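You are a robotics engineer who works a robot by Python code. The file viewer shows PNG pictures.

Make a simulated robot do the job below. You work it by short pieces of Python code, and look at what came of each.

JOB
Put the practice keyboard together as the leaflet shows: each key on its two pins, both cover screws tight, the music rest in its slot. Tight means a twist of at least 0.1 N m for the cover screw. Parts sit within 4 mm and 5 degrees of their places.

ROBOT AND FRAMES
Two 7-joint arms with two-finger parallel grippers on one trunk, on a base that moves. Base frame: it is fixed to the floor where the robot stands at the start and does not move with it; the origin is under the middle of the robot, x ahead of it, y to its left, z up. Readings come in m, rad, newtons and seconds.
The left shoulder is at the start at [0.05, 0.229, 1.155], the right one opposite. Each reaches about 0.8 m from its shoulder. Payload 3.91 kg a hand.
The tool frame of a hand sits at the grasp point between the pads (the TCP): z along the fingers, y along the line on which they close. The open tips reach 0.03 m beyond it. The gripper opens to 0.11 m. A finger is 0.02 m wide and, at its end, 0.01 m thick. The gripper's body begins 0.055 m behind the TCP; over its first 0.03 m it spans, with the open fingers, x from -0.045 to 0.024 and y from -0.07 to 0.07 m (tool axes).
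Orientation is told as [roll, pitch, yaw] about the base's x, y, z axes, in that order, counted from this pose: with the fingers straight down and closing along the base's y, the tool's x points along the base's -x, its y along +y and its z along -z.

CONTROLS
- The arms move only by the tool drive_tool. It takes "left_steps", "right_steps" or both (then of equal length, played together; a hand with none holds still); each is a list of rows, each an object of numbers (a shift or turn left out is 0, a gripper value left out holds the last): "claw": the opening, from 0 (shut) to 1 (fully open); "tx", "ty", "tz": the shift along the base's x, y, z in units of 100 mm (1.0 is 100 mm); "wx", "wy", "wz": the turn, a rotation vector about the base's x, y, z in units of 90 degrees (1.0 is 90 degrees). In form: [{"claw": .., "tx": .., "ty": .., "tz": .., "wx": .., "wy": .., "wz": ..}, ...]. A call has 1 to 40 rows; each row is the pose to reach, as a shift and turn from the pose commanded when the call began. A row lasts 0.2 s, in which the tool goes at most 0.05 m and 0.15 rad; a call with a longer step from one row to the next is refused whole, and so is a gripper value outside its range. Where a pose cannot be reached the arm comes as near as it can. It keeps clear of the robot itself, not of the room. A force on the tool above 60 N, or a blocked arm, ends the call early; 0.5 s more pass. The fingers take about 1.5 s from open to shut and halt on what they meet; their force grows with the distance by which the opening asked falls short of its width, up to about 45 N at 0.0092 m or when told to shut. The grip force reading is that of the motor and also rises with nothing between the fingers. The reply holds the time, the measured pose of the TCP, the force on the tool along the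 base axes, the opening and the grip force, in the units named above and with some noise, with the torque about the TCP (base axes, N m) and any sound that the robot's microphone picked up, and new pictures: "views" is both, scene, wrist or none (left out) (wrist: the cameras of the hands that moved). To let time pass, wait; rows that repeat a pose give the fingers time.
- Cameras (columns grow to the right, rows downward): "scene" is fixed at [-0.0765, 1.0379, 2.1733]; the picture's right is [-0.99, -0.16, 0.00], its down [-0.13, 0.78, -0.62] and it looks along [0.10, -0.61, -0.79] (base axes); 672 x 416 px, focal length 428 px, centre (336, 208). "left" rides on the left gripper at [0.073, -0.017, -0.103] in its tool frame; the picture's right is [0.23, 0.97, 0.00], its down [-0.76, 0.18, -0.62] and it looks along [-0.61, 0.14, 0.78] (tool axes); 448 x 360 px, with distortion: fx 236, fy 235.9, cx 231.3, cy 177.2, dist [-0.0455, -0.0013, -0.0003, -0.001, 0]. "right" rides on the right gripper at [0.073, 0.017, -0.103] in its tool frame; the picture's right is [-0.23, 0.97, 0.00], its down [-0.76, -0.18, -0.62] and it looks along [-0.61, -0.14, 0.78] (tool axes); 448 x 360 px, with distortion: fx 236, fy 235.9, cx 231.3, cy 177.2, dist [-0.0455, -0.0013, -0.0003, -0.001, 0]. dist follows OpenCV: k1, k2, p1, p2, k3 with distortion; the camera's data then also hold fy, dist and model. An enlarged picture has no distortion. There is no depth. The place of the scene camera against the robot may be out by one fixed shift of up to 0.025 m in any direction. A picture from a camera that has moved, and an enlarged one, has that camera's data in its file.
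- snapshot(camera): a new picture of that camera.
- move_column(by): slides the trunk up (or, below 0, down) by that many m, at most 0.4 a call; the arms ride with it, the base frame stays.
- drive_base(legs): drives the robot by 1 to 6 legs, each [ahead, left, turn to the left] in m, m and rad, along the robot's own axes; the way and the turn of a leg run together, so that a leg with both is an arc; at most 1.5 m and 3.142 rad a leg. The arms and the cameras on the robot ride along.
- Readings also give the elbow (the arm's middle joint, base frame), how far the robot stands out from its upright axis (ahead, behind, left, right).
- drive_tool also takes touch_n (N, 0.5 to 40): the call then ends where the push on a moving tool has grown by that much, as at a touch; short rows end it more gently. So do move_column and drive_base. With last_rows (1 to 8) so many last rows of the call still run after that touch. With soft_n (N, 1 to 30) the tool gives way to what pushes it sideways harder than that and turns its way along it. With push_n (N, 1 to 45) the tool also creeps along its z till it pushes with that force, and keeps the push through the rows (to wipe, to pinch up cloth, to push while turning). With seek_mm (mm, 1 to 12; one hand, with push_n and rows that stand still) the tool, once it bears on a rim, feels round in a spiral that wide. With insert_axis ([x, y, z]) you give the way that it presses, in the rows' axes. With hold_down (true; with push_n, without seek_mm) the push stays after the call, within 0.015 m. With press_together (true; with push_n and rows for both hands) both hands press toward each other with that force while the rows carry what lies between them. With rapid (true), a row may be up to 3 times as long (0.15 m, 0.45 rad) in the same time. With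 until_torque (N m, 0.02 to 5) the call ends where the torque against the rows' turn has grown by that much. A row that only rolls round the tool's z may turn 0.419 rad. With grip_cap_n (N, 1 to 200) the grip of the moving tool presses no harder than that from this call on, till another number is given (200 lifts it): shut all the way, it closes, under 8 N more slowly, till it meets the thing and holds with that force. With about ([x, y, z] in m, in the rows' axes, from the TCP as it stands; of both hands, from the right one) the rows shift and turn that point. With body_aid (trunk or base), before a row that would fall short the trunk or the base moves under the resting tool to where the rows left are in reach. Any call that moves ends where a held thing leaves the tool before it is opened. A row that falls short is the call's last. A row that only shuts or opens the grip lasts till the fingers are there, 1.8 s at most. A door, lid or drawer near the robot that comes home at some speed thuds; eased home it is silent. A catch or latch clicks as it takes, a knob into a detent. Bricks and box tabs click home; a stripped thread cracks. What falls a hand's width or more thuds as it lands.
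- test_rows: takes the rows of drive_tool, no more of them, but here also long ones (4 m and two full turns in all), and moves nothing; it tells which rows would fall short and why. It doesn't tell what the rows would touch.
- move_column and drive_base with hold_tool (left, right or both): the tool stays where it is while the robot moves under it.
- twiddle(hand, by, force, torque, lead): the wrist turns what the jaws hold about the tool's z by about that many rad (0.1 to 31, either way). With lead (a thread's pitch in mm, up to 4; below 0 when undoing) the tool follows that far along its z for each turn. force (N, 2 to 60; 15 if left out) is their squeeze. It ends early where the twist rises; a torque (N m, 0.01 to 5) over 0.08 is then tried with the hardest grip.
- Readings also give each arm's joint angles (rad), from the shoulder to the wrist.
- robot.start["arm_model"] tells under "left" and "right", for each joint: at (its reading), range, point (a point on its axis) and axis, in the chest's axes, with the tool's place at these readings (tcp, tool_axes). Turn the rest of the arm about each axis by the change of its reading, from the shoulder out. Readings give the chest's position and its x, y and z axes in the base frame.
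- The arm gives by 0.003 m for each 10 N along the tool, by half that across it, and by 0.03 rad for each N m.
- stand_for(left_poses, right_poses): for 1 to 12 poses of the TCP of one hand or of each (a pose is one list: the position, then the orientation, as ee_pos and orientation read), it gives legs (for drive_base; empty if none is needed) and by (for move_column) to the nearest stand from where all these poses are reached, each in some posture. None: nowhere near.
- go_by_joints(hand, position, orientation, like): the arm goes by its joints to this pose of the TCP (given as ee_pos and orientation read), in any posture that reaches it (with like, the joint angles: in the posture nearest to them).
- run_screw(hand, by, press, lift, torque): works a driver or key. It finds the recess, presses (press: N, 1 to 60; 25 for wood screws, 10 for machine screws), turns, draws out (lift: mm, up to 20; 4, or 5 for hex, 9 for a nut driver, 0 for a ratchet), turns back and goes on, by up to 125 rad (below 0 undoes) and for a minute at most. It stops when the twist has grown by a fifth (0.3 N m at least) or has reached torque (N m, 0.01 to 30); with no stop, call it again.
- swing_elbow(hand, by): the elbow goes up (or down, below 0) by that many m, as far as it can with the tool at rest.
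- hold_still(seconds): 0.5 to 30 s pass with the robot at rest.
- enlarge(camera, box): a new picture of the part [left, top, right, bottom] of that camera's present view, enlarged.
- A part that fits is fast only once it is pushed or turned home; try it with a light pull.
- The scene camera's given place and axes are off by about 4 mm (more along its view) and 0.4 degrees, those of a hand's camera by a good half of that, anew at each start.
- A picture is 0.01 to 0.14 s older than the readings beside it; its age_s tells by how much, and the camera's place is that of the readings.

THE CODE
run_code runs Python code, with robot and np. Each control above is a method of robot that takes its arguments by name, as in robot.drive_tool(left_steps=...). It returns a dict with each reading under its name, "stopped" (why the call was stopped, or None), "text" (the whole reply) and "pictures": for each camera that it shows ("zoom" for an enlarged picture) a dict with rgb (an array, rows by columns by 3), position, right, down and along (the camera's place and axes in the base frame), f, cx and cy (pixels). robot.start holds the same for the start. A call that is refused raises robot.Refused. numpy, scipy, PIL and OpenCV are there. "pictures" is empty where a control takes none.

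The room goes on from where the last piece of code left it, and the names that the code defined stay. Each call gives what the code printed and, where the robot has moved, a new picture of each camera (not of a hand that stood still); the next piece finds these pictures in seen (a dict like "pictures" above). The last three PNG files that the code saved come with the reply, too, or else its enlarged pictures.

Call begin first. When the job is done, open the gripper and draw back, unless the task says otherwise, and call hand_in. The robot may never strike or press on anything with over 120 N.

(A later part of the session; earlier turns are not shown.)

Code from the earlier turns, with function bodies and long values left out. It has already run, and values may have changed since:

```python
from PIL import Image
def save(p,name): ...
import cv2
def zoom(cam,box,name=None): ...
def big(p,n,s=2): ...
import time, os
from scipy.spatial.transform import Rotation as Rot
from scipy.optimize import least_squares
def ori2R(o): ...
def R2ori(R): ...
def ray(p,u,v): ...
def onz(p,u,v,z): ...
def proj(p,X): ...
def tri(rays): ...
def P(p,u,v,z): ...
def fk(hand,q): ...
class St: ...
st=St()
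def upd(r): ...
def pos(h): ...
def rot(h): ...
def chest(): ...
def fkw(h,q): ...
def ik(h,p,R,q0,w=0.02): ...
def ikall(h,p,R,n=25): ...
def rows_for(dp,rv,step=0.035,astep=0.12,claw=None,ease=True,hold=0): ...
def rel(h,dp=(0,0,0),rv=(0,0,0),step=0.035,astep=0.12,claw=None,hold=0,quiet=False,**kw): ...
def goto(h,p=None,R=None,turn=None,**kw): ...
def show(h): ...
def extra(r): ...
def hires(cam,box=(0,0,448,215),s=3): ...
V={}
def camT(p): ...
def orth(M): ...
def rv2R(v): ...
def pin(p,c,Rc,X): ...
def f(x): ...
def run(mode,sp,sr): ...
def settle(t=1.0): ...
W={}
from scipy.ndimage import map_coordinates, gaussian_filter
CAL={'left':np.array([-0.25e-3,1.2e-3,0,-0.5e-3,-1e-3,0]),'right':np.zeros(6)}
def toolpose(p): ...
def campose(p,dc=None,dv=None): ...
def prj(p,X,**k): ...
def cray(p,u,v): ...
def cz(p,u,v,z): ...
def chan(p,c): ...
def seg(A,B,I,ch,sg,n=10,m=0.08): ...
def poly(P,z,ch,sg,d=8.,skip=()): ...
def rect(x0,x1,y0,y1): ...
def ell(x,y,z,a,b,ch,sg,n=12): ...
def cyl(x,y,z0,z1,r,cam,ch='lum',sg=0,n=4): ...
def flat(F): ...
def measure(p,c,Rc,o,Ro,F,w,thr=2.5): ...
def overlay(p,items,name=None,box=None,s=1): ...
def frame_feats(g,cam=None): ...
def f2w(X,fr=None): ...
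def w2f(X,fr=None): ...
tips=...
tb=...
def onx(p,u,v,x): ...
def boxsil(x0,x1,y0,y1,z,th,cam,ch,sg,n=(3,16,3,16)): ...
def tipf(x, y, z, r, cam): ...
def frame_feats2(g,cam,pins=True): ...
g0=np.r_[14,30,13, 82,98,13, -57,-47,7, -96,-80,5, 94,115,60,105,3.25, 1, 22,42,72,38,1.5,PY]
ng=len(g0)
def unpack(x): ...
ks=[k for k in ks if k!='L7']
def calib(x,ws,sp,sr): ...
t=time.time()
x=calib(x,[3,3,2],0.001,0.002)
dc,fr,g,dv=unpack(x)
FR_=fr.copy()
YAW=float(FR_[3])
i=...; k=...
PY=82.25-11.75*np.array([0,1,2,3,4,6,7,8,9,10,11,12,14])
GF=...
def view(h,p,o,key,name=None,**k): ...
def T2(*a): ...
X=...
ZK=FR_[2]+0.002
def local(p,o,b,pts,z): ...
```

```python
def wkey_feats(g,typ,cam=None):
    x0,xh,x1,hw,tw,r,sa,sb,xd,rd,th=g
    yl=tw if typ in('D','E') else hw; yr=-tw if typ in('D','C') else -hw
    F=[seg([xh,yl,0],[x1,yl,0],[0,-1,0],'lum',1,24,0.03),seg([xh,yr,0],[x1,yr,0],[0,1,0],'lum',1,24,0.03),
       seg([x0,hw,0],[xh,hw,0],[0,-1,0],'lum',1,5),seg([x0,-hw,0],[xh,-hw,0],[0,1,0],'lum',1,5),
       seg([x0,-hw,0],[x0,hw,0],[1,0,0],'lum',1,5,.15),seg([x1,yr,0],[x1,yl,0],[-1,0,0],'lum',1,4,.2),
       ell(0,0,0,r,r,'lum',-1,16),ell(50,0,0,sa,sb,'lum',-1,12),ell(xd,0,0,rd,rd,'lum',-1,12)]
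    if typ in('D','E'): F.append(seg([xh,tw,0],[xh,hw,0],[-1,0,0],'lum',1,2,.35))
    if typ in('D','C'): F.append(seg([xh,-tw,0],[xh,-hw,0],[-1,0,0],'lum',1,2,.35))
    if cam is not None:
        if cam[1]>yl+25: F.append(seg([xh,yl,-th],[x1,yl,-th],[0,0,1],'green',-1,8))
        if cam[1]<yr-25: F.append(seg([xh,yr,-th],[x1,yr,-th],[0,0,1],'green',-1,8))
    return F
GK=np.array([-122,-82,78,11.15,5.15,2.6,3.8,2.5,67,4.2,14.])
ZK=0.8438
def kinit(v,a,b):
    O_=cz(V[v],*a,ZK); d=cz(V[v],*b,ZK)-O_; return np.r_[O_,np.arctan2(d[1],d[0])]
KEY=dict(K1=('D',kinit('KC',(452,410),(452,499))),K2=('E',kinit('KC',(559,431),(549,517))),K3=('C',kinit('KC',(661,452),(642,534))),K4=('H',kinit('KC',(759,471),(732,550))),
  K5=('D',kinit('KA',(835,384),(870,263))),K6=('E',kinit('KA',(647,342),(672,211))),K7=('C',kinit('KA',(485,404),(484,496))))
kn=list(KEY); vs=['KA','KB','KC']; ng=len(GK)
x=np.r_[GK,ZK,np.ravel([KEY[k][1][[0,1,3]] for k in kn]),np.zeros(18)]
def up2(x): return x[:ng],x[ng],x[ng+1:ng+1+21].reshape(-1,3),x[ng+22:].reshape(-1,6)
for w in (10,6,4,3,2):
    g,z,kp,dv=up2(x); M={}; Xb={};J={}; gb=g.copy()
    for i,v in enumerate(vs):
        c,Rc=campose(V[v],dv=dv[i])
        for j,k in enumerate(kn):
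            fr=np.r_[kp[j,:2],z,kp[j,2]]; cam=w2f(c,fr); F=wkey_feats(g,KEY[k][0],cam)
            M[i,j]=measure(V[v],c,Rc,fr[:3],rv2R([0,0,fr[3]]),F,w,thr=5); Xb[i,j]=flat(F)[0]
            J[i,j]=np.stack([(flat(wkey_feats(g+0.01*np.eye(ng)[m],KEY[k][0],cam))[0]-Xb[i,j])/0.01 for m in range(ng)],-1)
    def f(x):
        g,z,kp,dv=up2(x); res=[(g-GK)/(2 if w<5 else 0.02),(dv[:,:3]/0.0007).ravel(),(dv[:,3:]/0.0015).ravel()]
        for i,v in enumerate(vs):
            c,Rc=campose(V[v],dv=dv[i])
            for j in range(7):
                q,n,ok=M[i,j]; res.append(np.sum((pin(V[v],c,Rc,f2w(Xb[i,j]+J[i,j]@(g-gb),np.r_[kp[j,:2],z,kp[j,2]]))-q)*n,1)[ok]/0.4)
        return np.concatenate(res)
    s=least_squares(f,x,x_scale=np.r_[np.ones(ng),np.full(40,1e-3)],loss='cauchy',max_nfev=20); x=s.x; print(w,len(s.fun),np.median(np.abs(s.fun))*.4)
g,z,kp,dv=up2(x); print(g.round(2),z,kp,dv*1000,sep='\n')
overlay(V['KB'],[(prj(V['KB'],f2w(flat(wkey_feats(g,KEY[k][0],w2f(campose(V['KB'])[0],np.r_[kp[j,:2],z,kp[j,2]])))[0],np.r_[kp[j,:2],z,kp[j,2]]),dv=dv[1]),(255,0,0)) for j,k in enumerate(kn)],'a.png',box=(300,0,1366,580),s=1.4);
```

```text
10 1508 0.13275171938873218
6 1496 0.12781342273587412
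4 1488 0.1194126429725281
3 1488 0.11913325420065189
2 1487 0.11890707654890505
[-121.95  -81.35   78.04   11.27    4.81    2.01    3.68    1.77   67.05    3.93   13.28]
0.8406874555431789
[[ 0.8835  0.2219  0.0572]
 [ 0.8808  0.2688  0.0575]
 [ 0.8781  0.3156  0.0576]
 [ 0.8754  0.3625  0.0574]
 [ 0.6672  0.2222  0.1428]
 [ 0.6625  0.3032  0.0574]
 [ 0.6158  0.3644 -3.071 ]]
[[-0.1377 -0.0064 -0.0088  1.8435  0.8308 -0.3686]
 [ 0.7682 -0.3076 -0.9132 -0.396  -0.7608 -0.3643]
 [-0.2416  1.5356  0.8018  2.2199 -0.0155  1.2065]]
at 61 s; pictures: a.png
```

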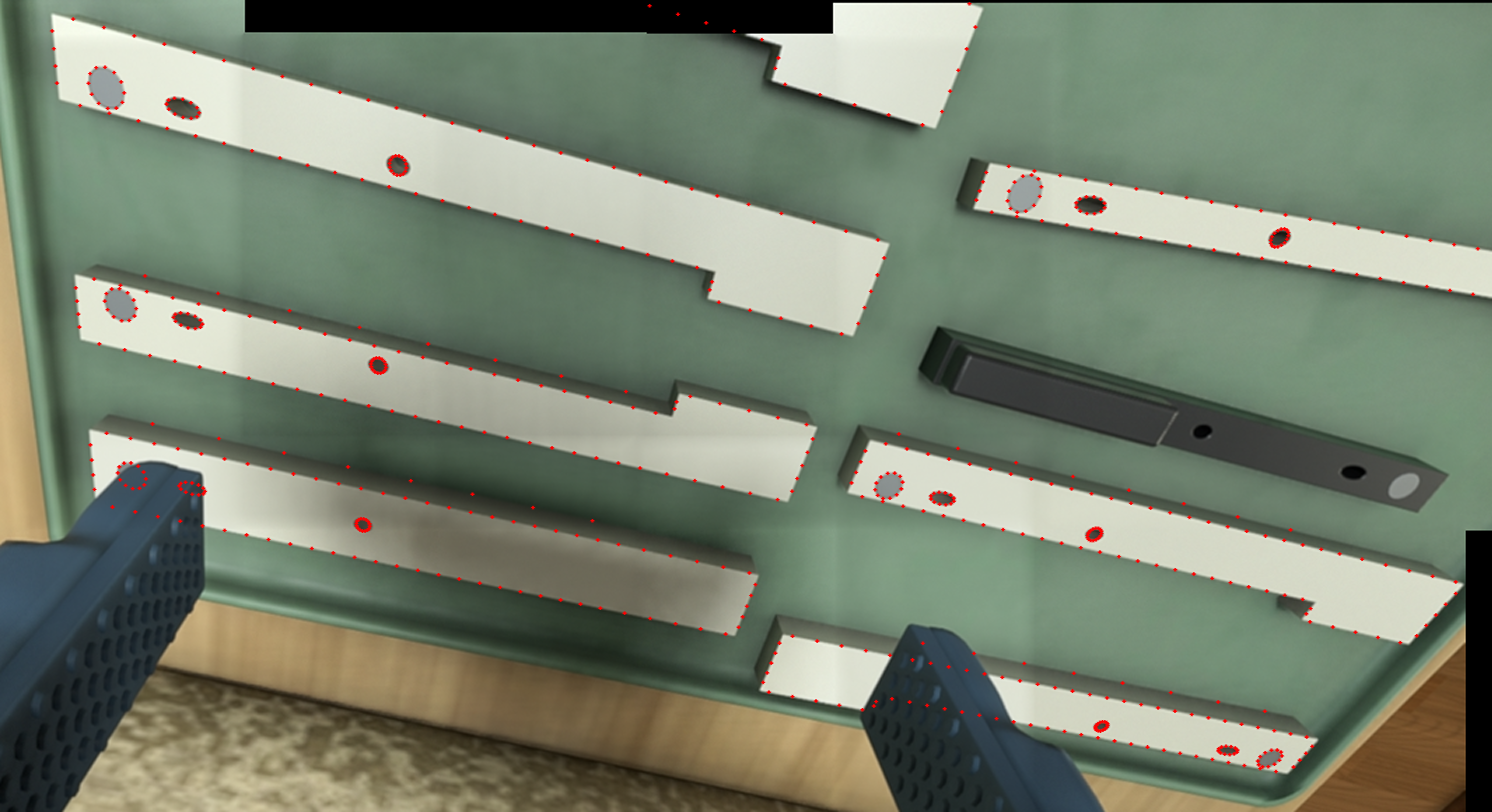

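```python
GK=g.copy(); GK[10]=12; ZK=float(z)
for j,k in enumerate(kn): KEY[k]=(KEY[k][0],np.r_[kp[j,:2],z,kp[j,2]])
def fit_frame(p,ws=(8,5,3,2),feats=None,verbose=True,sp=0.002,sr=0.003):
    # solves the picture's pose correction dv against the frame model
    dv=np.zeros(6) if p.get('dv') is None else p['dv'].copy(); Rf=rv2R([0,0,FR_[3]])
    for w in ws:
        c,Rc=campose(p,dv=dv); F=(feats or (lambda cam,w:frame_feats2(GF,cam,pins=w<6)))(w2f(c),w)
        q,n,ok=measure(p,c,Rc,FR_[:3],Rf,F,w,thr=4); X=f2w(flat(F)[0])
        s=least_squares(lambda d:np.r_[np.sum((prj(p,X[ok],dv=d)-q[ok])*n[ok],1)/(0.4 if w<5 else 1.2),d[:3]/sp,d[3:]/sr],dv,x_scale=1e-3,loss='cauchy'); dv=s.x
    p['dv']=dv; p['fitX']=X[ok]; e=np.abs(s.fun[:-6])*.4
    if verbose: print('frame fit n',ok.sum(),'inl',(e<0.6).sum(),'med',np.median(e).round(2),'dv',(dv*1000).round(2))
    return dv
def tpose(p):
    tp,tR=toolpose(p); dv=p.get('dv')
    return (tp,tR) if dv is None else (tp+dv[:3],rv2R(dv[3:])@tR)
def claw(h,mm,**k):
    return upd(robot.drive_tool(**{h+'_steps':[{'claw':float(mm/110)}]},**k))
claw('left',0)
goto('left',f2w([-18,40,110]),[0,0,YAW+np.pi]); goto('left',f2w([-18,40,38])); settle(); show('left')
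p=hires('left'); fit_frame(p); print(w2f(tpose(p)[0]),w2f(pos('left'))); save(p,'a.png')
r=rel('left',[0,0,-0.014],step=0.0007,touch_n=2,quiet=True); extra(r); settle(); show('left')
p=hires('left'); fit_frame(p); print(w2f(tpose(p)[0]),w2f(pos('left')),R2ori(tpose(p)[1])); save(p,'b.png'); V['touchL']=p
```

```text
left pos [0.6419, 0.0891, 0.8788] ori [-0.001, 0.0, -3.083] F [0.6, 0.2, 0.2] M [0.01, 0.0, 0.01] open 0.0001 grip 33.4 q [1.592, 0.293, -1.871, 1.885, -1.644, 1.285, 1.609]
frame fit n 186 inl 154 med 0.23 dv [ 1.18 -0.67  0.35  1.33  0.67  1.22]
[-19.4673  40.3852  37.9502] [-17.9778  40.518   38.0374]
  > left joints allow a turn about the tool's z of: [4.538, -1.396]
  > stopped in row 16 (left hand): the force on the tool changed by as much as was asked; the commanded pose now lies on the row's line, as far along as the tool got
left pos [0.6429, 0.0882, 0.8701] ori [-0.001, 0.0, -3.083] F [1.5, -0.7, -0.5] M [-0.04, 0.0, -0.01] open 0.0001 grip 33.9 q [1.576, 0.29, -1.883, 1.876, -1.663, 1.274, 1.609]
frame fit n 172 inl 138 med 0.23 dv [ 0.59 -0.89 -0.21  0.55  0.82  1.38]
[-18.9957  40.5439  29.0396] [-17.0312  39.5621  29.3374] [-0.0016  0.0002 -3.0828]
at 75 s; pictures: scene, left, a.png, b.png
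```

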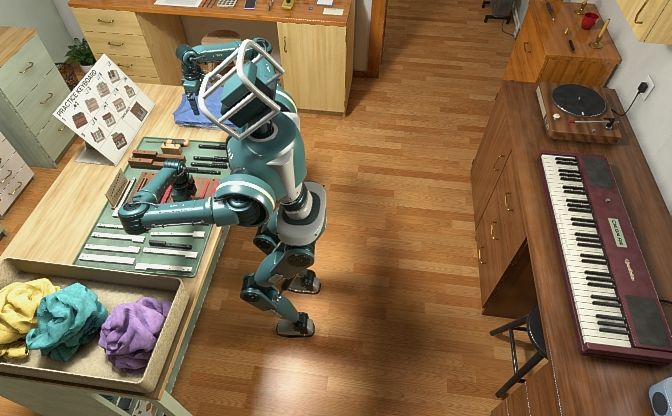

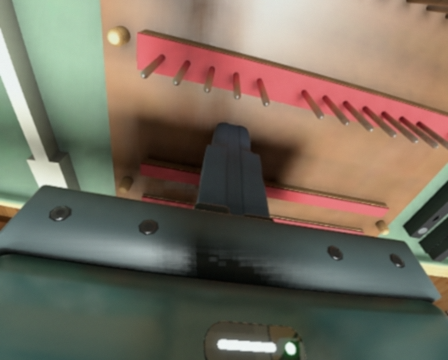

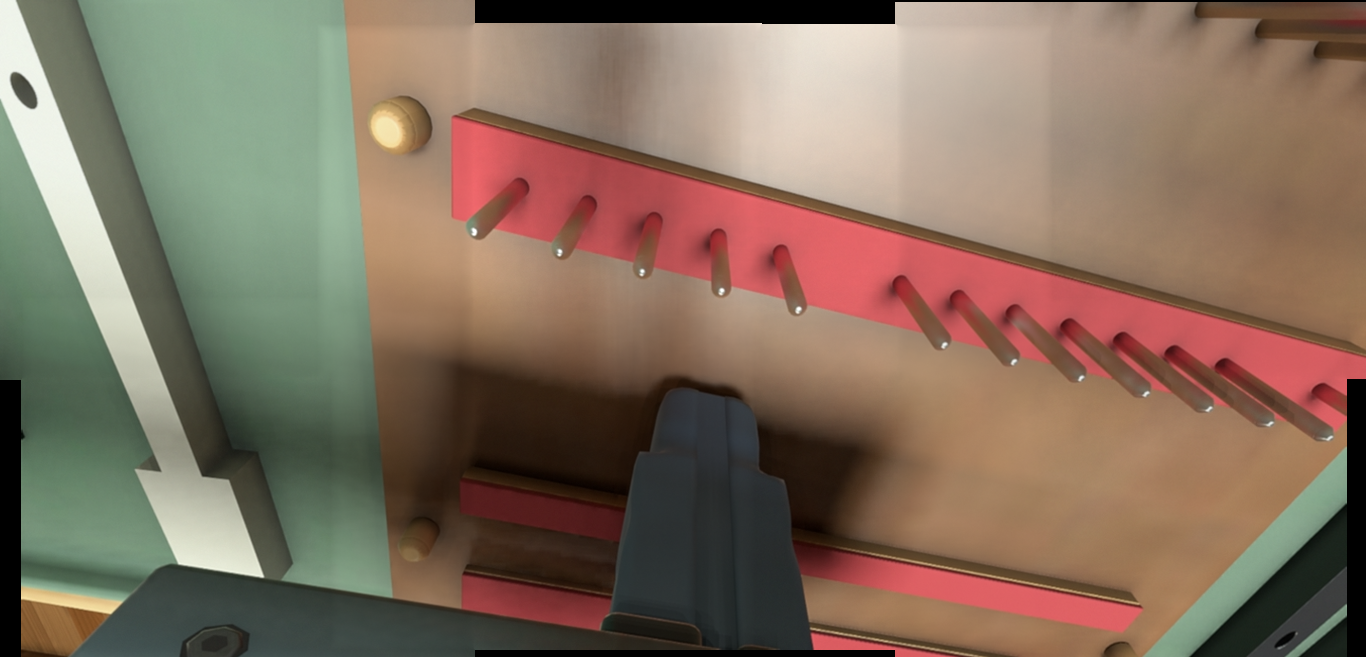

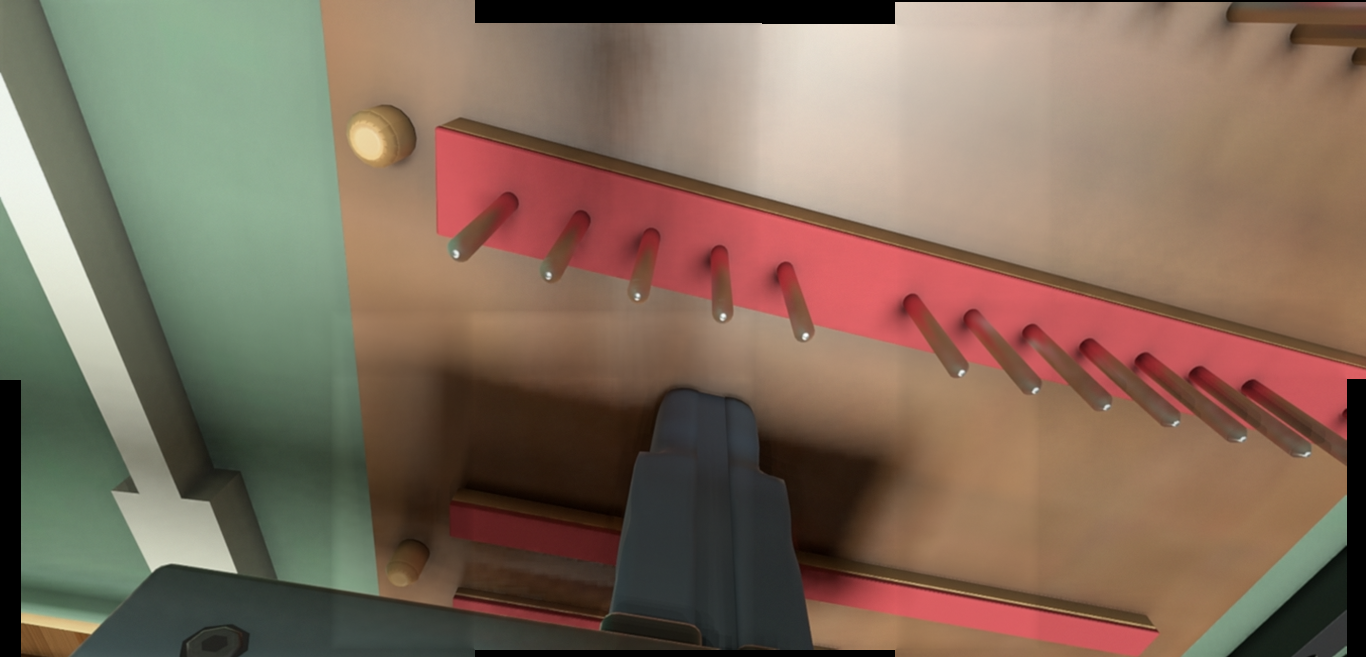

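```python
TIP={'left':29.0,'right':29.0}
rel('left',[0,0,0.08])
def measure(p,c,Rc,o,Ro,F,w,thr=2.5,occ=()):
    X,T,I,ch,sg=flat(F); Xw=o+X@Ro.T/1000
    q=pin(p,c,Rc,Xw); t=pin(p,c,Rc,Xw+T@Ro.T*1e-5)-q; t/=np.linalg.norm(t,axis=1)[:,None]
    n=np.c_[-t[:,1],t[:,0]]; n*=np.sign(np.sum(n*(pin(p,c,Rc,Xw+I@Ro.T*1e-5)-q),1)+1e-12)[:,None]
    s=np.arange(-w-1,w+1.01,0.5); ch=np.array(ch); out=np.zeros_like(q); ok=np.zeros(len(q),bool)
    front=((Xw-c)@Rc)[:,2]>0.02
    for (bo,bR,lo,hi) in occ:
        a=(c-bo)@bR*1000; d=(Xw-bo)@bR*1000-a; d[np.abs(d)<1e-9]=1e-9
        t0=(np.array(lo)-a)/d; t1=(np.array(hi)-a)/d; tn=np.minimum(t0,t1).max(1); tf=np.maximum(t0,t1).min(1)
        front&=~((tn<tf)&(tn<0.995)&(tf>0))
    chan(p,'lum')
    for cc in set(ch):
        idx=np.where(ch==cc)[0]
        if cc=='rgb':
            if 'ch_rgb' not in p: p['ch_rgb']=[gaussian_filter(p['rgb'][...,i].astype(np.float32),0.8) for i in range(3)]
            ims=p['ch_rgb']
        else: ims=[chan(p,cc)]
        gs=[]
        for im in ims:
            pr=0
            for a in (-1.5,0,1.5):
                P_=q[idx,None]+s[None,:,None]*n[idx,None]+a*t[idx,None]
                pr=pr+map_coordinates(im,[P_[...,1],P_[...,0]],order=1)/3
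            gs.append(pr[:,2:]-pr[:,:-2])
        va=map_coordinates(p['valid'],[P_[...,1],P_[...,0]],order=0).min(1)>0
        g=np.sqrt(np.mean(np.square(gs),0)) if cc=='rgb' else np.where(sg[idx,None]==0,np.abs(gs[0]),gs[0]*sg[idx,None])
        j=np.argmax(g*np.exp(-0.5*(s[1:-1]/(1.3*w))**2),1); jj=np.clip(j,1,g.shape[1]-2); ar=np.arange(len(idx))
        for _ in range(2): jj=np.clip(jj+(g[ar,jj+1]>g[ar,jj]).astype(int)-(g[ar,jj-1]>g[ar,jj]).astype(int),1,g.shape[1]-2)
        g0,g1,g2=g[ar,jj-1],g[ar,jj],g[ar,jj+1]; de=np.clip(0.5*(g0-g2)/np.minimum(g0-2*g1+g2,-1e-6),-1,1)
        out[idx]=q[idx]+(s[1:-1][jj]+0.5*de)[:,None]*n[idx]; ok[idx]=va&(g1>thr)&(g1>=g0)&(g1>=g2)
    return out,n,ok&front
def grip_occ(p):
    tp,tR=tpose(p); h=p['opening']*500
    return [(tp,tR,(-12,h-0.5,-60),(12,h+12,30)),(tp,tR,(-12,-h-12,-60),(12,-h+0.5,30)),(tp,tR,(-12,h,-60),(12,h+19,9)),(tp,tR,(-12,-h-19,-60),(12,-h,9)),(tp,tR,(-60,-80,-95),(27,80,-53))]
def fit_obj(p,o,Ro,feats,ws=(12,6,3,2),sp=(3,3,1),sr=(0.002,0.002,0.03),occ=None,thr=4,verbose=True,tag='obj'):
    # object pose in the picture's (corrected) world; priors in the object's own axes (mm, rad)
    c,Rc=campose(p); x=np.zeros(6); occ=grip_occ(p) if occ is None else occ; S=np.r_[np.array(sp)/1000,sr]
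    P_=lambda x:(o+Ro@x[:3],Ro@rv2R(x[3:]))
    for w in ws:
        o1,R1=P_(x); F=feats((c-o1)@R1*1000); q,n,ok=measure(p,c,Rc,o1,R1,F,w,thr=thr,occ=occ); X=flat(F)[0][ok]/1000
        def f(x):
            o1,R1=P_(x); return np.r_[np.sum((pin(p,c,Rc,o1+X@R1.T)-q[ok])*n[ok],1)/(0.4 if w<5 else w/4),x/S]
        s=least_squares(f,x,x_scale=1e-3,loss='cauchy' if w<8 else 'soft_l1'); x=s.x
    e=np.abs(s.fun[:-6])*.4; o1,R1=P_(x); p['pts_'+tag]=pin(p,c,Rc,o1+X@R1.T)
    if verbose: print(tag,'fit n',ok.sum(),'inl',(e<0.7).sum(),'med',np.median(e).round(2),'d',(x*1000).round(2))
    return o1,R1
def Rz(a): return rv2R([0,0,a])
def yawof(R): return float(np.arctan2(R[1,0],R[0,0]))
def shot(h,s=4,box=(30,0,448,172)):
    settle(0.6); return hires(h,box,s)
YC={'C':3.25,'E':-3.25,'D':0,'H':0,'B':0}; WID={'C':16,'E':16,'D':9.5,'H':22.5}
XG=-28.
def grasp_pose(o,Ro,typ,dz=0,depth=7,h='left',xg=None):
    return o+Ro@np.array([XG if xg is None else xg,YC[typ],0])/1000+[0,0,(TIP[h]-depth+dz)/1000], ori2R([0,0,yawof(Ro)+np.pi])
typ,kp=KEY['K3']; o,Ro=kp[:3],Rz(kp[3])
claw('left',WID[typ]+12,grip_cap_n=20)
P_,R_=grasp_pose(o,Ro,typ,dz=45); goto('left',P_+[0,0,0.04],R_); goto('left',P_,R_); p=shot('left'); show('left')
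o,Ro=fit_obj(p,o,Ro,lambda cam:wkey_feats(GK,typ),sp=(3,3,2)); print((o-tpose(p)[0])@tpose(p)[1]*1000)
overlay(p,[(p['pts_obj'],(255,0,0))],'a.png');
```

```text
left pos [0.8501, 0.318, 0.9066] ori [-0.001, 0.001, -3.083] F [-0.5, -0.1, 0.3] M [0.03, 0.01, -0.02] open 0.0277 grip 0.1 q [1.569, 0.55, -1.778, 1.126, -1.484, 1.382, 0.578]
obj fit n 54 inl 47 med 0.06 d [-0.83 -1.11 -1.68  0.06  7.34 -2.52]
[28.1999  6.2677 67.6781]
at 81 s; pictures: scene, left, a.png
```

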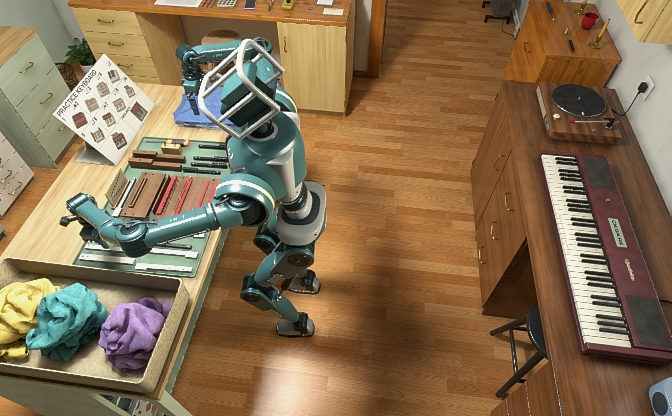

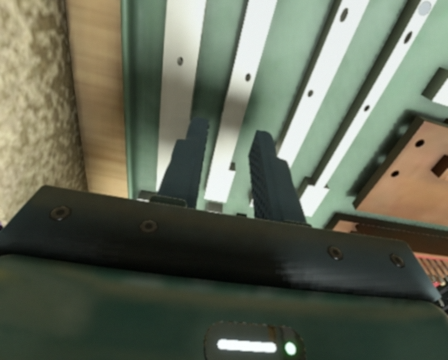

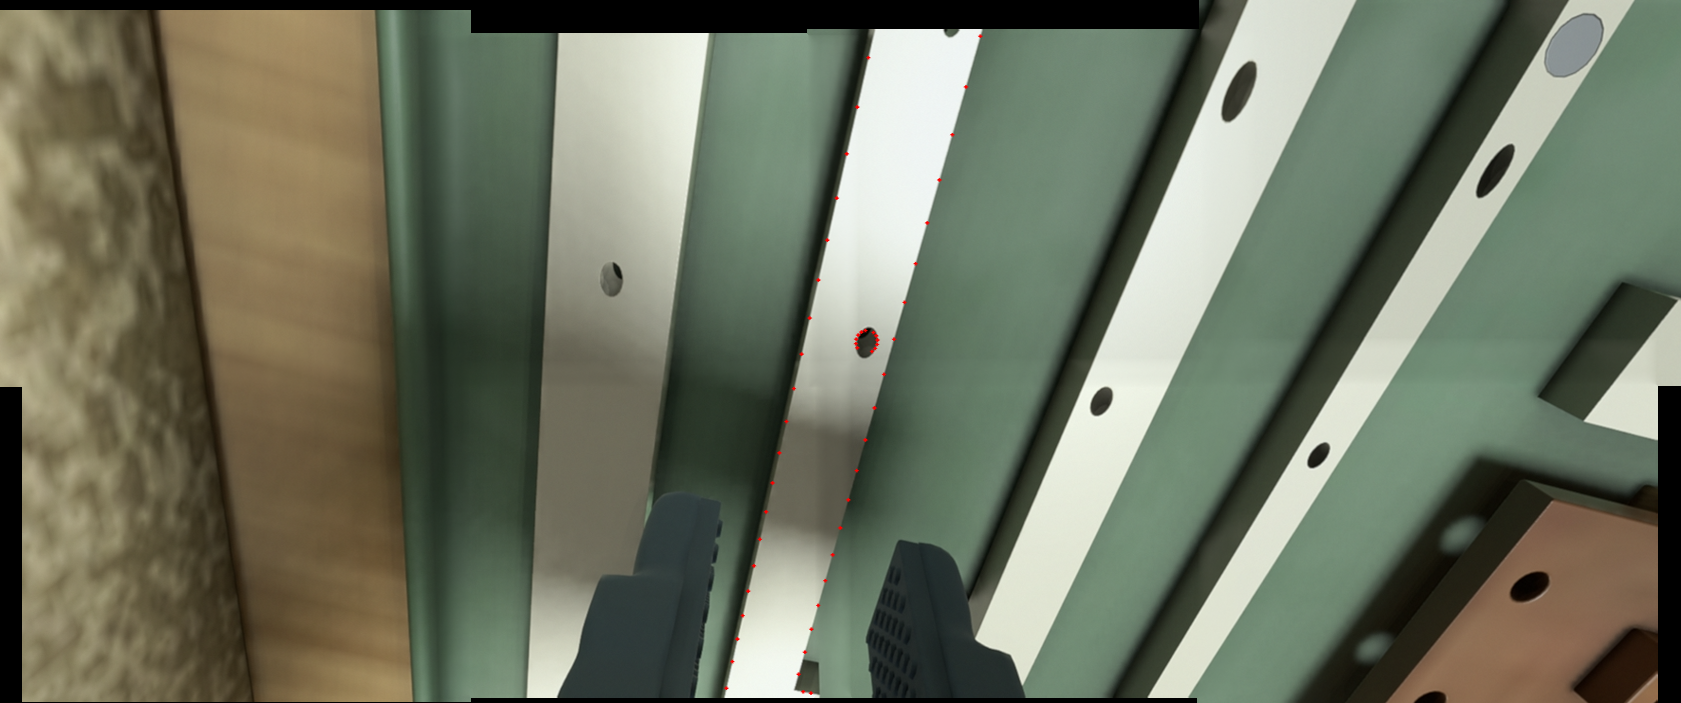

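```python
def ortho(p,o,Ro,xr,yr,z=0,res=10):
    xs=np.arange(xr[1],xr[0],-1/res); ys=np.arange(yr[1],yr[0],-1/res)
    X=np.stack([np.repeat(xs,len(ys)),np.tile(ys,len(xs)),np.full(len(xs)*len(ys),z)],1)
    q=prj(p,o+X@Ro.T/1000).reshape(len(xs),len(ys),2).astype(np.float32)
    return cv2.remap(p['rgb'],q[...,0],q[...,1],cv2.INTER_CUBIC)
p6=hires('left',(215,0,285,110),6)
ims=[ortho(p6,o,Ro,(-6,6),(-6,6),res=50)]
o2,R2=fit_obj(p,KEY['K2'][1][:3],Rz(KEY['K2'][1][3]),lambda cam:wkey_feats(GK,'E'),sp=(3,3,2))
ims+=[ortho(p,o2,R2,(-6,6),(-6,6),res=50),ortho(p,o2,R2,(44,56),(-6,6),res=50)]
for a in ims:
    l=a.mean(2); m=(l<(np.median(l[:, 150:450])+np.percentile(l[250:350,270:330],80))/2); n_,lab=cv2.connectedComponents(m.astype(np.uint8)); mm=lab==lab[300,300]; yy,xx=np.where(mm); print('x',(300-yy.min())/50,(300-yy.max())/50,'y',(300-xx.min())/50,(300-xx.max())/50,'area',mm.sum()/2500)
Image.fromarray(np.hstack([a[:600,:600] for a in ims])).save('a.png')
```

```text
obj fit n 56 inl 46 med 0.12 d [-1.23 -2.17 -3.45  0.02  0.41 -2.26]
x 2.56 -3.02 y 1.82 -2.0 area 16.6848
x 2.46 -3.2 y 1.98 -1.94 area 17.442
x 4.42 -3.68 y 2.04 -1.92 area 25.3428
at 81 s; pictures: a.png
```

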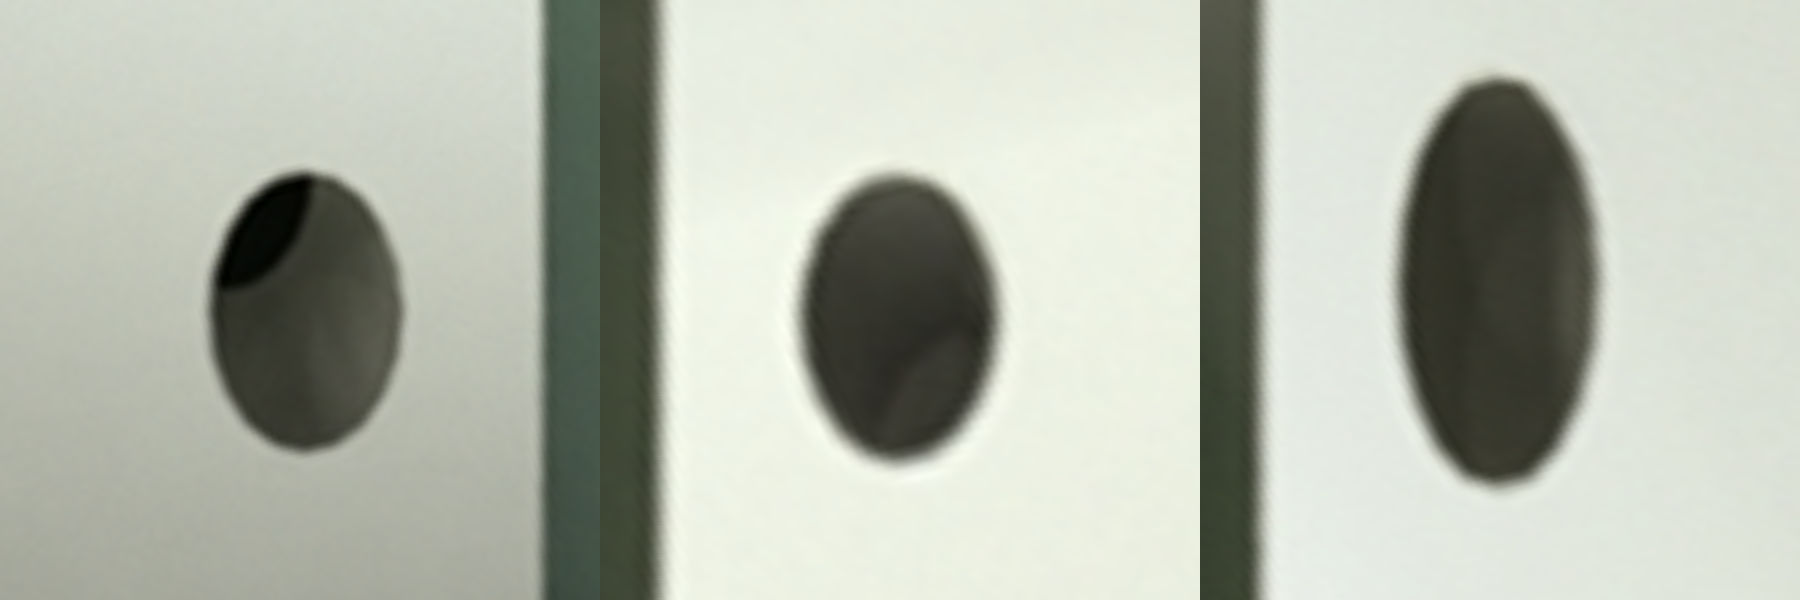

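```python
def wkey_feats(g,typ,cam=None):
    x0,xh,x1,hw,tw=-122,-81.5,78,11.28,4.78
    yl=tw if typ in('D','E') else hw; yr=-tw if typ in('D','C') else -hw
    F=[seg([xh,yl,0],[x1,yl,0],[0,-1,0],'lum',1,48,0.03),seg([xh,yr,0],[x1,yr,0],[0,1,0],'lum',1,48,0.03),
       seg([x0,hw,0],[xh,hw,0],[0,-1,0],'lum',1,5),seg([x0,-hw,0],[xh,-hw,0],[0,1,0],'lum',1,5),
       seg([x0,-hw,0],[x0,hw,0],[1,0,0],'lum',1,5,.15),seg([x1,yr,0],[x1,yl,0],[-1,0,0],'lum',1,4,.2),
       ell(0,0,0,2.8,1.92,'lum',-1,24),ell(50,0,0,4.0,1.93,'lum',-1,16),ell(67,0,0,3.95,3.95,'lum',-1,12)]
    if typ in('D','E'): F.append(seg([xh,tw,0],[xh,hw,0],[-1,0,0],'lum',1,2,.35))
    if typ in('D','C'): F.append(seg([xh,-tw,0],[xh,-hw,0],[-1,0,0],'lum',1,2,.35))
    return F
def w2t(p,X):
    tp,tR=tpose(p); return (np.array(X)-tp)@tR*1000
def ont(p,u,v,ax,val):
    c,d=cray(p,u,v); a=w2t(p,c); b=w2t(p,c+d)-a; return a+b*(val-a[ax])/b[ax]
print(ont(p,720,503,2,29),ont(p,900,541,2,29),p['opening'])
o,Ro=fit_obj(p,kp[:3],Rz(kp[3]),lambda cam:wkey_feats(GK,typ),sp=(3,3,2)); print(w2t(p,o))
def servo_delta(p,Pd,Rd):
    tp,tR=tpose(p); return Pd-tp, Rot.from_matrix(Rd@tR.T).as_rotvec()
dp,rv=servo_delta(p,*grasp_pose(o,Ro,typ,dz=14)); print(dp*1000,rv)
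rel('left',dp,rv,step=0.01); p=shot('left'); o,Ro=fit_obj(p,o,Ro,lambda cam:wkey_feats(GK,typ),sp=(3,3,2)); print(w2t(p,o)); show('left')
print(servo_delta(p,*grasp_pose(o,Ro,typ,dz=0)))
overlay(p,[(p['pts_obj'],(255,0,0))],'a.png');
```

```text
[  8.7008 -15.001   29.    ] [ 8.841  15.2817 29.    ] 0.0277
obj fit n 106 inl 100 med 0.08 d [-0.88 -1.1  -1.35  0.36  0.41 -1.75]
[28.1491  6.252  67.3544]
[  0.4596  -2.9081 -31.2868] [-0.0008  0.0021 -0.001 ]
obj fit n 94 inl 91 med 0.1 d [-0.19  0.53  1.39  0.33  0.22  0.31]
[27.5536  2.9939 36.2322]
left pos [0.8519, 0.316, 0.876] ori [0.006, 0.002, -3.084] F [-0.5, 0.2, -0.3] M [0.0, 0.03, -0.01] open 0.0277 grip 0.1 q [1.511, 0.531, -1.784, 1.093, -1.497, 1.326, 0.567]
(array([-0.0004, -0.    , -0.0141]), array([ 0.0069,  0.0022, -0.0007]))
at 83 s; pictures: scene, left, a.png
```

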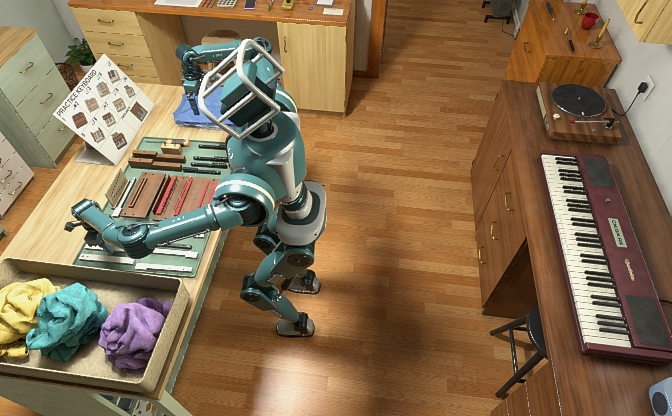

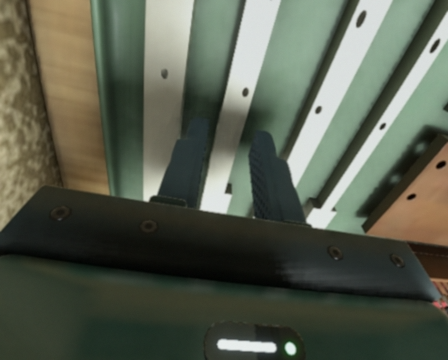

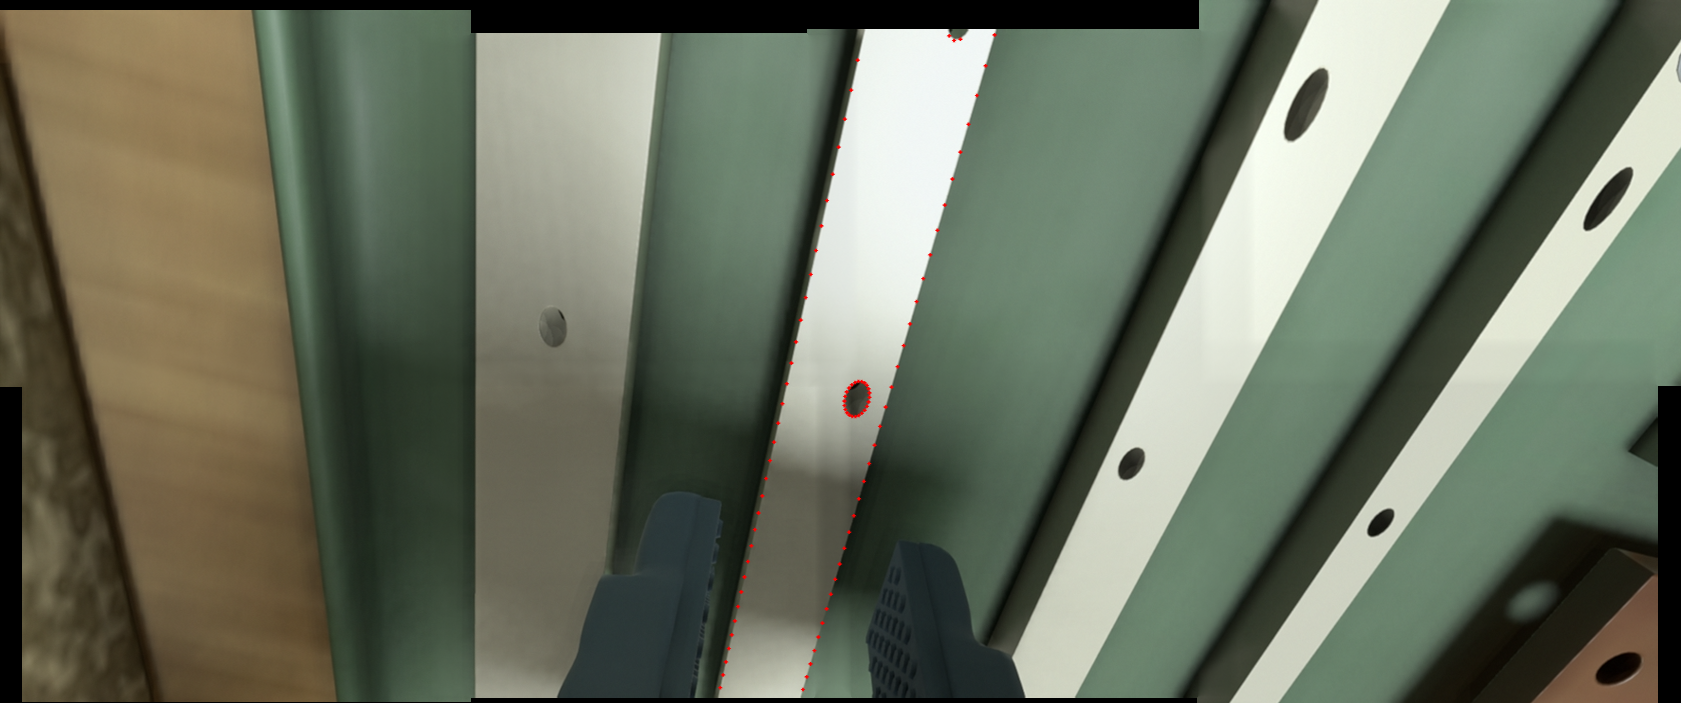

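```python
dp,rv=servo_delta(p,*grasp_pose(o,Ro,typ,dz=0))
r=rel('left',dp,rv*0.5,step=0.004,touch_n=6); show('left')
claw('left',0,grip_cap_n=20); pg=shot('left'); show('left')
o,Ro=fit_obj(pg,o,Ro,lambda cam:wkey_feats(GK,typ),sp=(3,3,2)); print(w2t(pg,o))
def inhand(p,o,Ro):
    tp,tR=tpose(p); return (o-tp)@tR, tR.T@Ro
def fromhand(p,H):
    tp,tR=tpose(p); return tp+tR@H[0], tR@H[1]
H=inhand(pg,o,Ro); print(H[0]*1000,Rot.from_matrix(H[1]@np.diag([1,-1,-1])).as_rotvec())
rel('left',[0,0,0.012],step=0.004); rel('left',[0,0,0.07],step=0.015); p=shot('left'); show('left')
o,Ro=fit_obj(p,*fromhand(p,H),lambda cam:wkey_feats(GK,typ),sp=(1,1,1),sr=(0.01,0.02,0.01)); H=inhand(p,o,Ro); print(H[0]*1000,Rot.from_matrix(H[1]@np.diag([1,-1,-1])).as_rotvec())
overlay(p,[(p['pts_obj'],(255,0,0))],'a.png');
```

```text
left pos [0.8503, 0.3161, 0.862] ori [-0.001, 0.0, -3.085] F [0.2, -0.4, -0.1] M [0.01, -0.02, -0.02] open 0.0277 grip 0.0 q [1.489, 0.52, -1.792, 1.079, -1.51, 1.307, 0.567]
left pos [0.8503, 0.3162, 0.862] ori [-0.001, 0.0, -3.085] F [-0.5, 0.4, -0.1] M [0.04, 0.06, -0.03] open 0.015 grip 17.1 q [1.489, 0.52, -1.792, 1.079, -1.51, 1.307, 0.565]
obj fit n 63 inl 63 med 0.12 d [ 0.7   1.88 -1.57  0.07 -0.07  3.79]
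[28.3408  3.1843 22.3021]
[28.3408  3.1843 22.3021] [-0.0011 -0.0006 -0.0023]
left pos [0.8509, 0.3158, 0.9444] ori [-0.001, 0.0, -3.085] F [0.0, 0.0, -0.7] M [0.04, 0.03, 0.0] open 0.015 grip 16.5 q [1.621, 0.555, -1.747, 1.145, -1.47, 1.454, 0.588]
obj fit n 58 inl 58 med 0.1 d [-0.1  -0.05 -0.34  1.8  -4.71  0.66]
[28.2405  3.2315 22.6447] [ 0.0008  0.0041 -0.003 ]
at 89 s; pictures: scene, left, a.png
```

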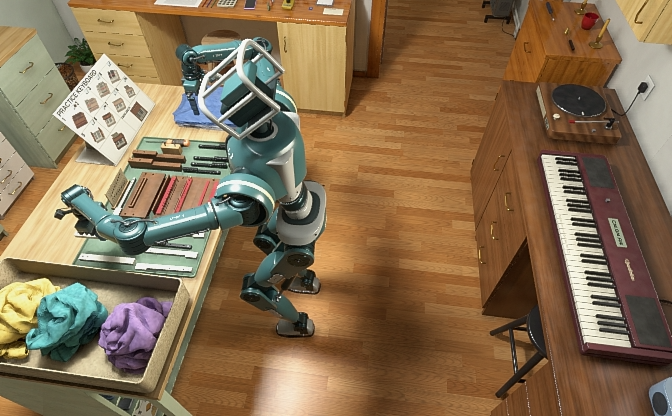

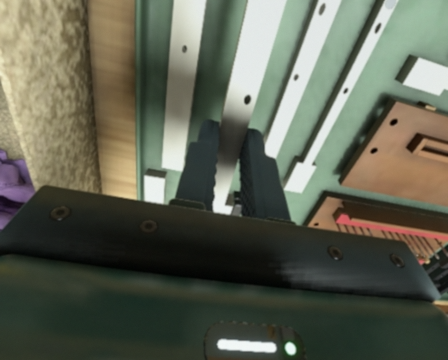

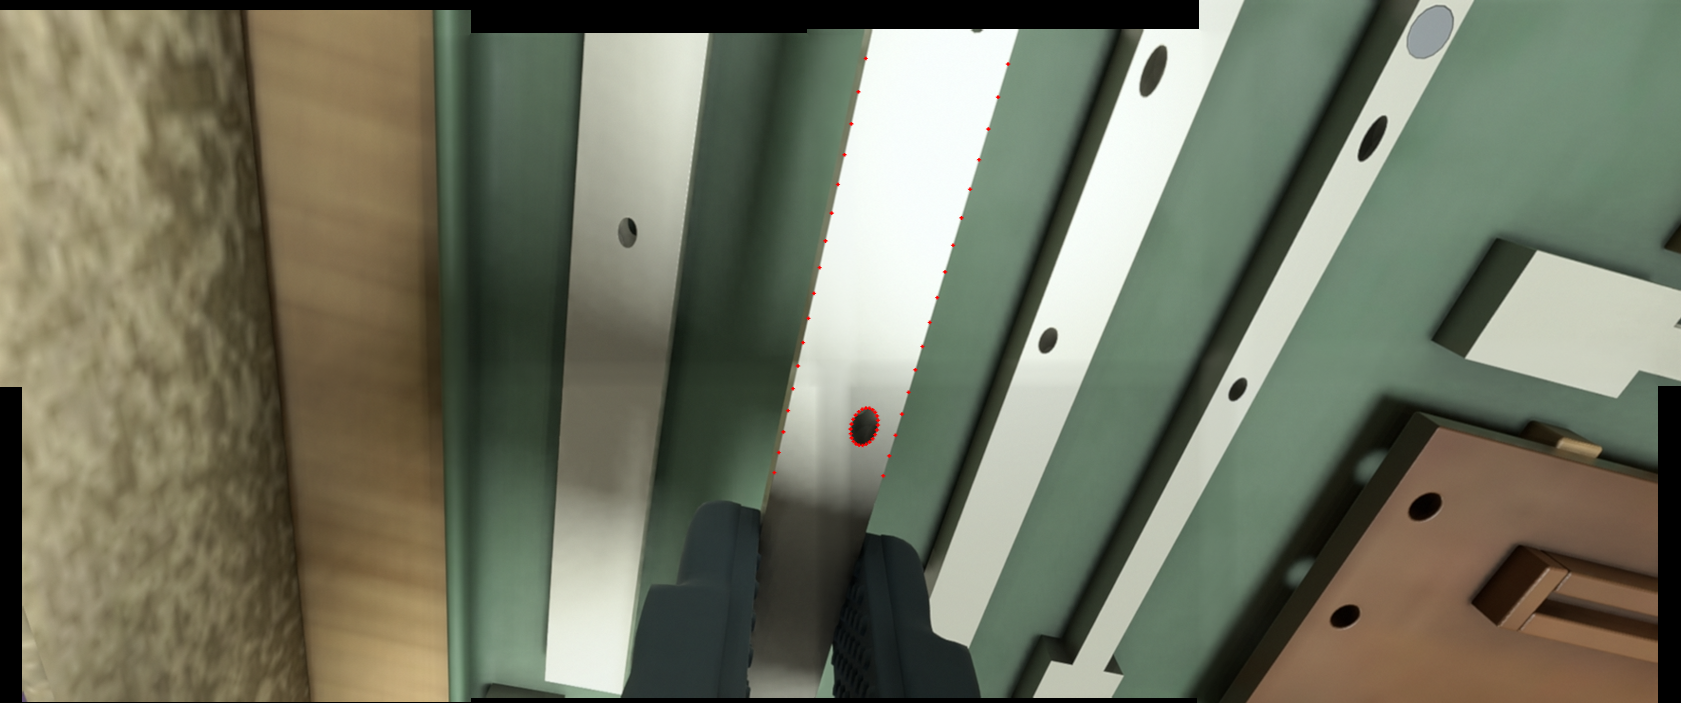

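```python
PLACED=[]   # (typ,y)
def key_boxes(o,Ro,typ,m=0.5):
    if typ=='B': return [(o,Ro,(-81,-5-m,-12),(78+m,5+m,m)),(o,Ro,(-81,-5-m,-12),(-11,5+m,11))]
    yl=4.75 if typ in('D','E') else 11.25; yr=-4.75 if typ in('D','C') else -11.25
    return [(o,Ro,(-82,yr-m,-12-m),(78+m,yl+m,m)),(o,Ro,(-122,-11.25-m,-12-m),(-81,11.25+m,m))]
def placed_occ():
    out=[]
    for t,y in PLACED: out+=key_boxes(f2w([22,y,25]),Rz(FR_[3]),t)
    return out
EXTRA_OCC=[]
def frame_feats3(cam,w):
    g=GF; F=[]
    for i in range(4): F+=boxsil(g[3*i],g[3*i+1],-g[12],g[12],g[3*i+2],g[17],cam,'red',1,n=(4,40,4,40))
    F+=[seg([-110,s*g[13],0],[110,s*g[13],0],[0,-s,0],'red',1,n=24,m=0.03) for s in (1,-1) if s*cam[1]<g[13]]
    F+=[ell(g[14],s*g[15],0,g[16],g[16],'loglum',-1) for s in (1,-1)]
    for y in PY:
        F+=cyl(g[18],y,g[19]-15,g[19]-3,g[22],cam,'rgb',0,n=4); t=tipf(g[18],y,g[19],g[22],cam); F.append((*t[:3],'rgb',0))
        F+=cyl(g[20],y,g[21]-12,g[21]-3,g[22],cam,'rgb',0,n=3); t=tipf(g[20],y,g[21],g[22],cam); F.append((*t[:3],'rgb',0))
    return F
LASTDV={'left':np.zeros(6),'right':np.zeros(6)}
def fit_frame(p,H=None,typ=None,ws=(10,6,4,3,2),feats=None,verbose=True,sp=0.002,sr=0.002,held=None,search=True):
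    Rf=Rz(FR_[3]); feats=feats or frame_feats3
    if p.get('dv') is None: p['dv']=np.zeros(6)
    def occs():
        occ=grip_occ(p)+placed_occ()+EXTRA_OCC
        if H is not None: occ+=(held or (lambda o,R:key_boxes(o,R,typ)))(*fromhand(p,H))
        return occ
    def solve(ws):
      for w in ws:
        c,Rc=campose(p); F=feats(w2f(c),w)
        q,n,ok=measure(p,c,Rc,FR_[:3],Rf,F,w,thr=4,occ=occs()); X=f2w(flat(F)[0])
        s=least_squares(lambda d:np.r_[np.sum((prj(p,X[ok],dv=d)-q[ok])*n[ok],1)/(0.4 if w<5 else w/5),d[:3]/sp,d[3:]/sr],p['dv'],x_scale=1e-3,loss='cauchy'); p['dv']=s.x
      return np.abs(s.fun[:-6])*.4,X[ok]
    best=None; d0=p['dv'].copy()
    for off in ([(0,0)]+([(1.5,0),(-1.5,0),(0,1.5),(0,-1.5)] if search else [])):
        p['dv']=d0+np.r_[off[0]/1000,off[1]/1000,0,0,0,0]; e,X=solve(ws); sc=(e<0.6).sum()
        if best is None or sc>best[0]: best=(sc,p['dv'].copy(),e,X)
        if off==(0,0) and sc>0.72*len(e) and np.median(e)<0.3: break
    sc,p['dv'],e,X=best; p['pts_frame']=prj(p,X); p['fq']=(sc,len(e),np.median(e))
    if verbose: print('frame fit n',len(e),'inl',sc,'med',np.median(e).round(2),'dv',(p['dv']*1000).round(2))
def kfe(typ): return (lambda cam:bkey_feats(cam)) if typ=='B' else (lambda cam:wkey_feats(GK,typ))
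def key_err(h,H,typ,y,ztop,name='a.png',refit=True):
    p=shot(h); fit_frame(p,H,typ,verbose=False)
    o,Ro=fromhand(p,H)
    if refit: o,Ro=fit_obj(p,o,Ro,kfe(typ),ws=(6,3,2),sp=(1,1,0.3),sr=(0.002,0.004,0.01),verbose=False)
    H2=inhand(p,o,Ro); Rt=Rz(FR_[3]); a=w2f(o-Ro[:,2]*0.012); b=w2f(o+Ro@[0.05,0,-0.012]); e=Rot.from_matrix(Rt.T@Ro).as_rotvec()
    print('fq',p['fq'][:2],'bal',(a-[22,y,0]).round(2),'guide dy %.2f'%(b[1]-y),'rot',(e*1000).round(1),'slip',((H2[0]-H[0])*1000).round(2),'F',st.r[h+'_ft_force'])
    # tool move that brings the key to the target
    Rd=Rt@Ro.T; tp,tR=tpose(p); Pd=f2w([22,y,ztop])+Rd@(tp-o)
    if name: overlay(p,[(p['pts_frame'],(0,255,255))]+([(p['pts_obj'],(255,0,0))] if refit else []),name)
    return dict(p=p,H=H2,dp=Pd-tp,rv=Rot.from_matrix(Rd).as_rotvec(),a=a-[22,y,0],gy=b[1]-y,e=e)
def tool_for(H,o,Ro):
    tR=Ro@H[1].T; return o-tR@H[0],tR
y=82.25
P_,R_=tool_for(H,f2w([22,y,63]),Rz(FR_[3]))
goto('left',[P_[0],P_[1],pos('left')[2]],R_,step=0.025); goto('left',P_,R_,step=0.015)
for i in range(4):
    E=key_err('left',H,typ,y,59); H=E['H']
    if i<3: rel('left',E['dp'],E['rv'],step=0.003)
```

```text
fq (np.int64(252), 286) bal [-0.29  1.45 49.59] guide dy 1.21 rot [ 2.4  4.9 -4.9] slip [ 0.07 -0.04 -0.2 ] F [-0.3, -0.1, 0.9]
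fq (np.int64(246), 281) bal [-0.4  -0.25 46.85] guide dy -0.07 rot [ 2.9 -2.1  3.6] slip [ 0.01 -0.01 -0.04] F [-0.8, 0.0, -0.5]
fq (np.int64(254), 286) bal [ 0.61 -0.08 46.77] guide dy 0.11 rot [ 3.  -0.9  3.7] slip [ 0.01 -0.01 -0.03] F [-0.7, -0.7, -0.7]
fq (np.int64(251), 282) bal [-0.51 -0.06 47.15] guide dy -0.38 rot [-3.   4.8 -6.5] slip [ 0.01 -0.01 -0.04] F [-0.8, -0.4, -0.1]
at 97 s; pictures: scene, left, a.png
```

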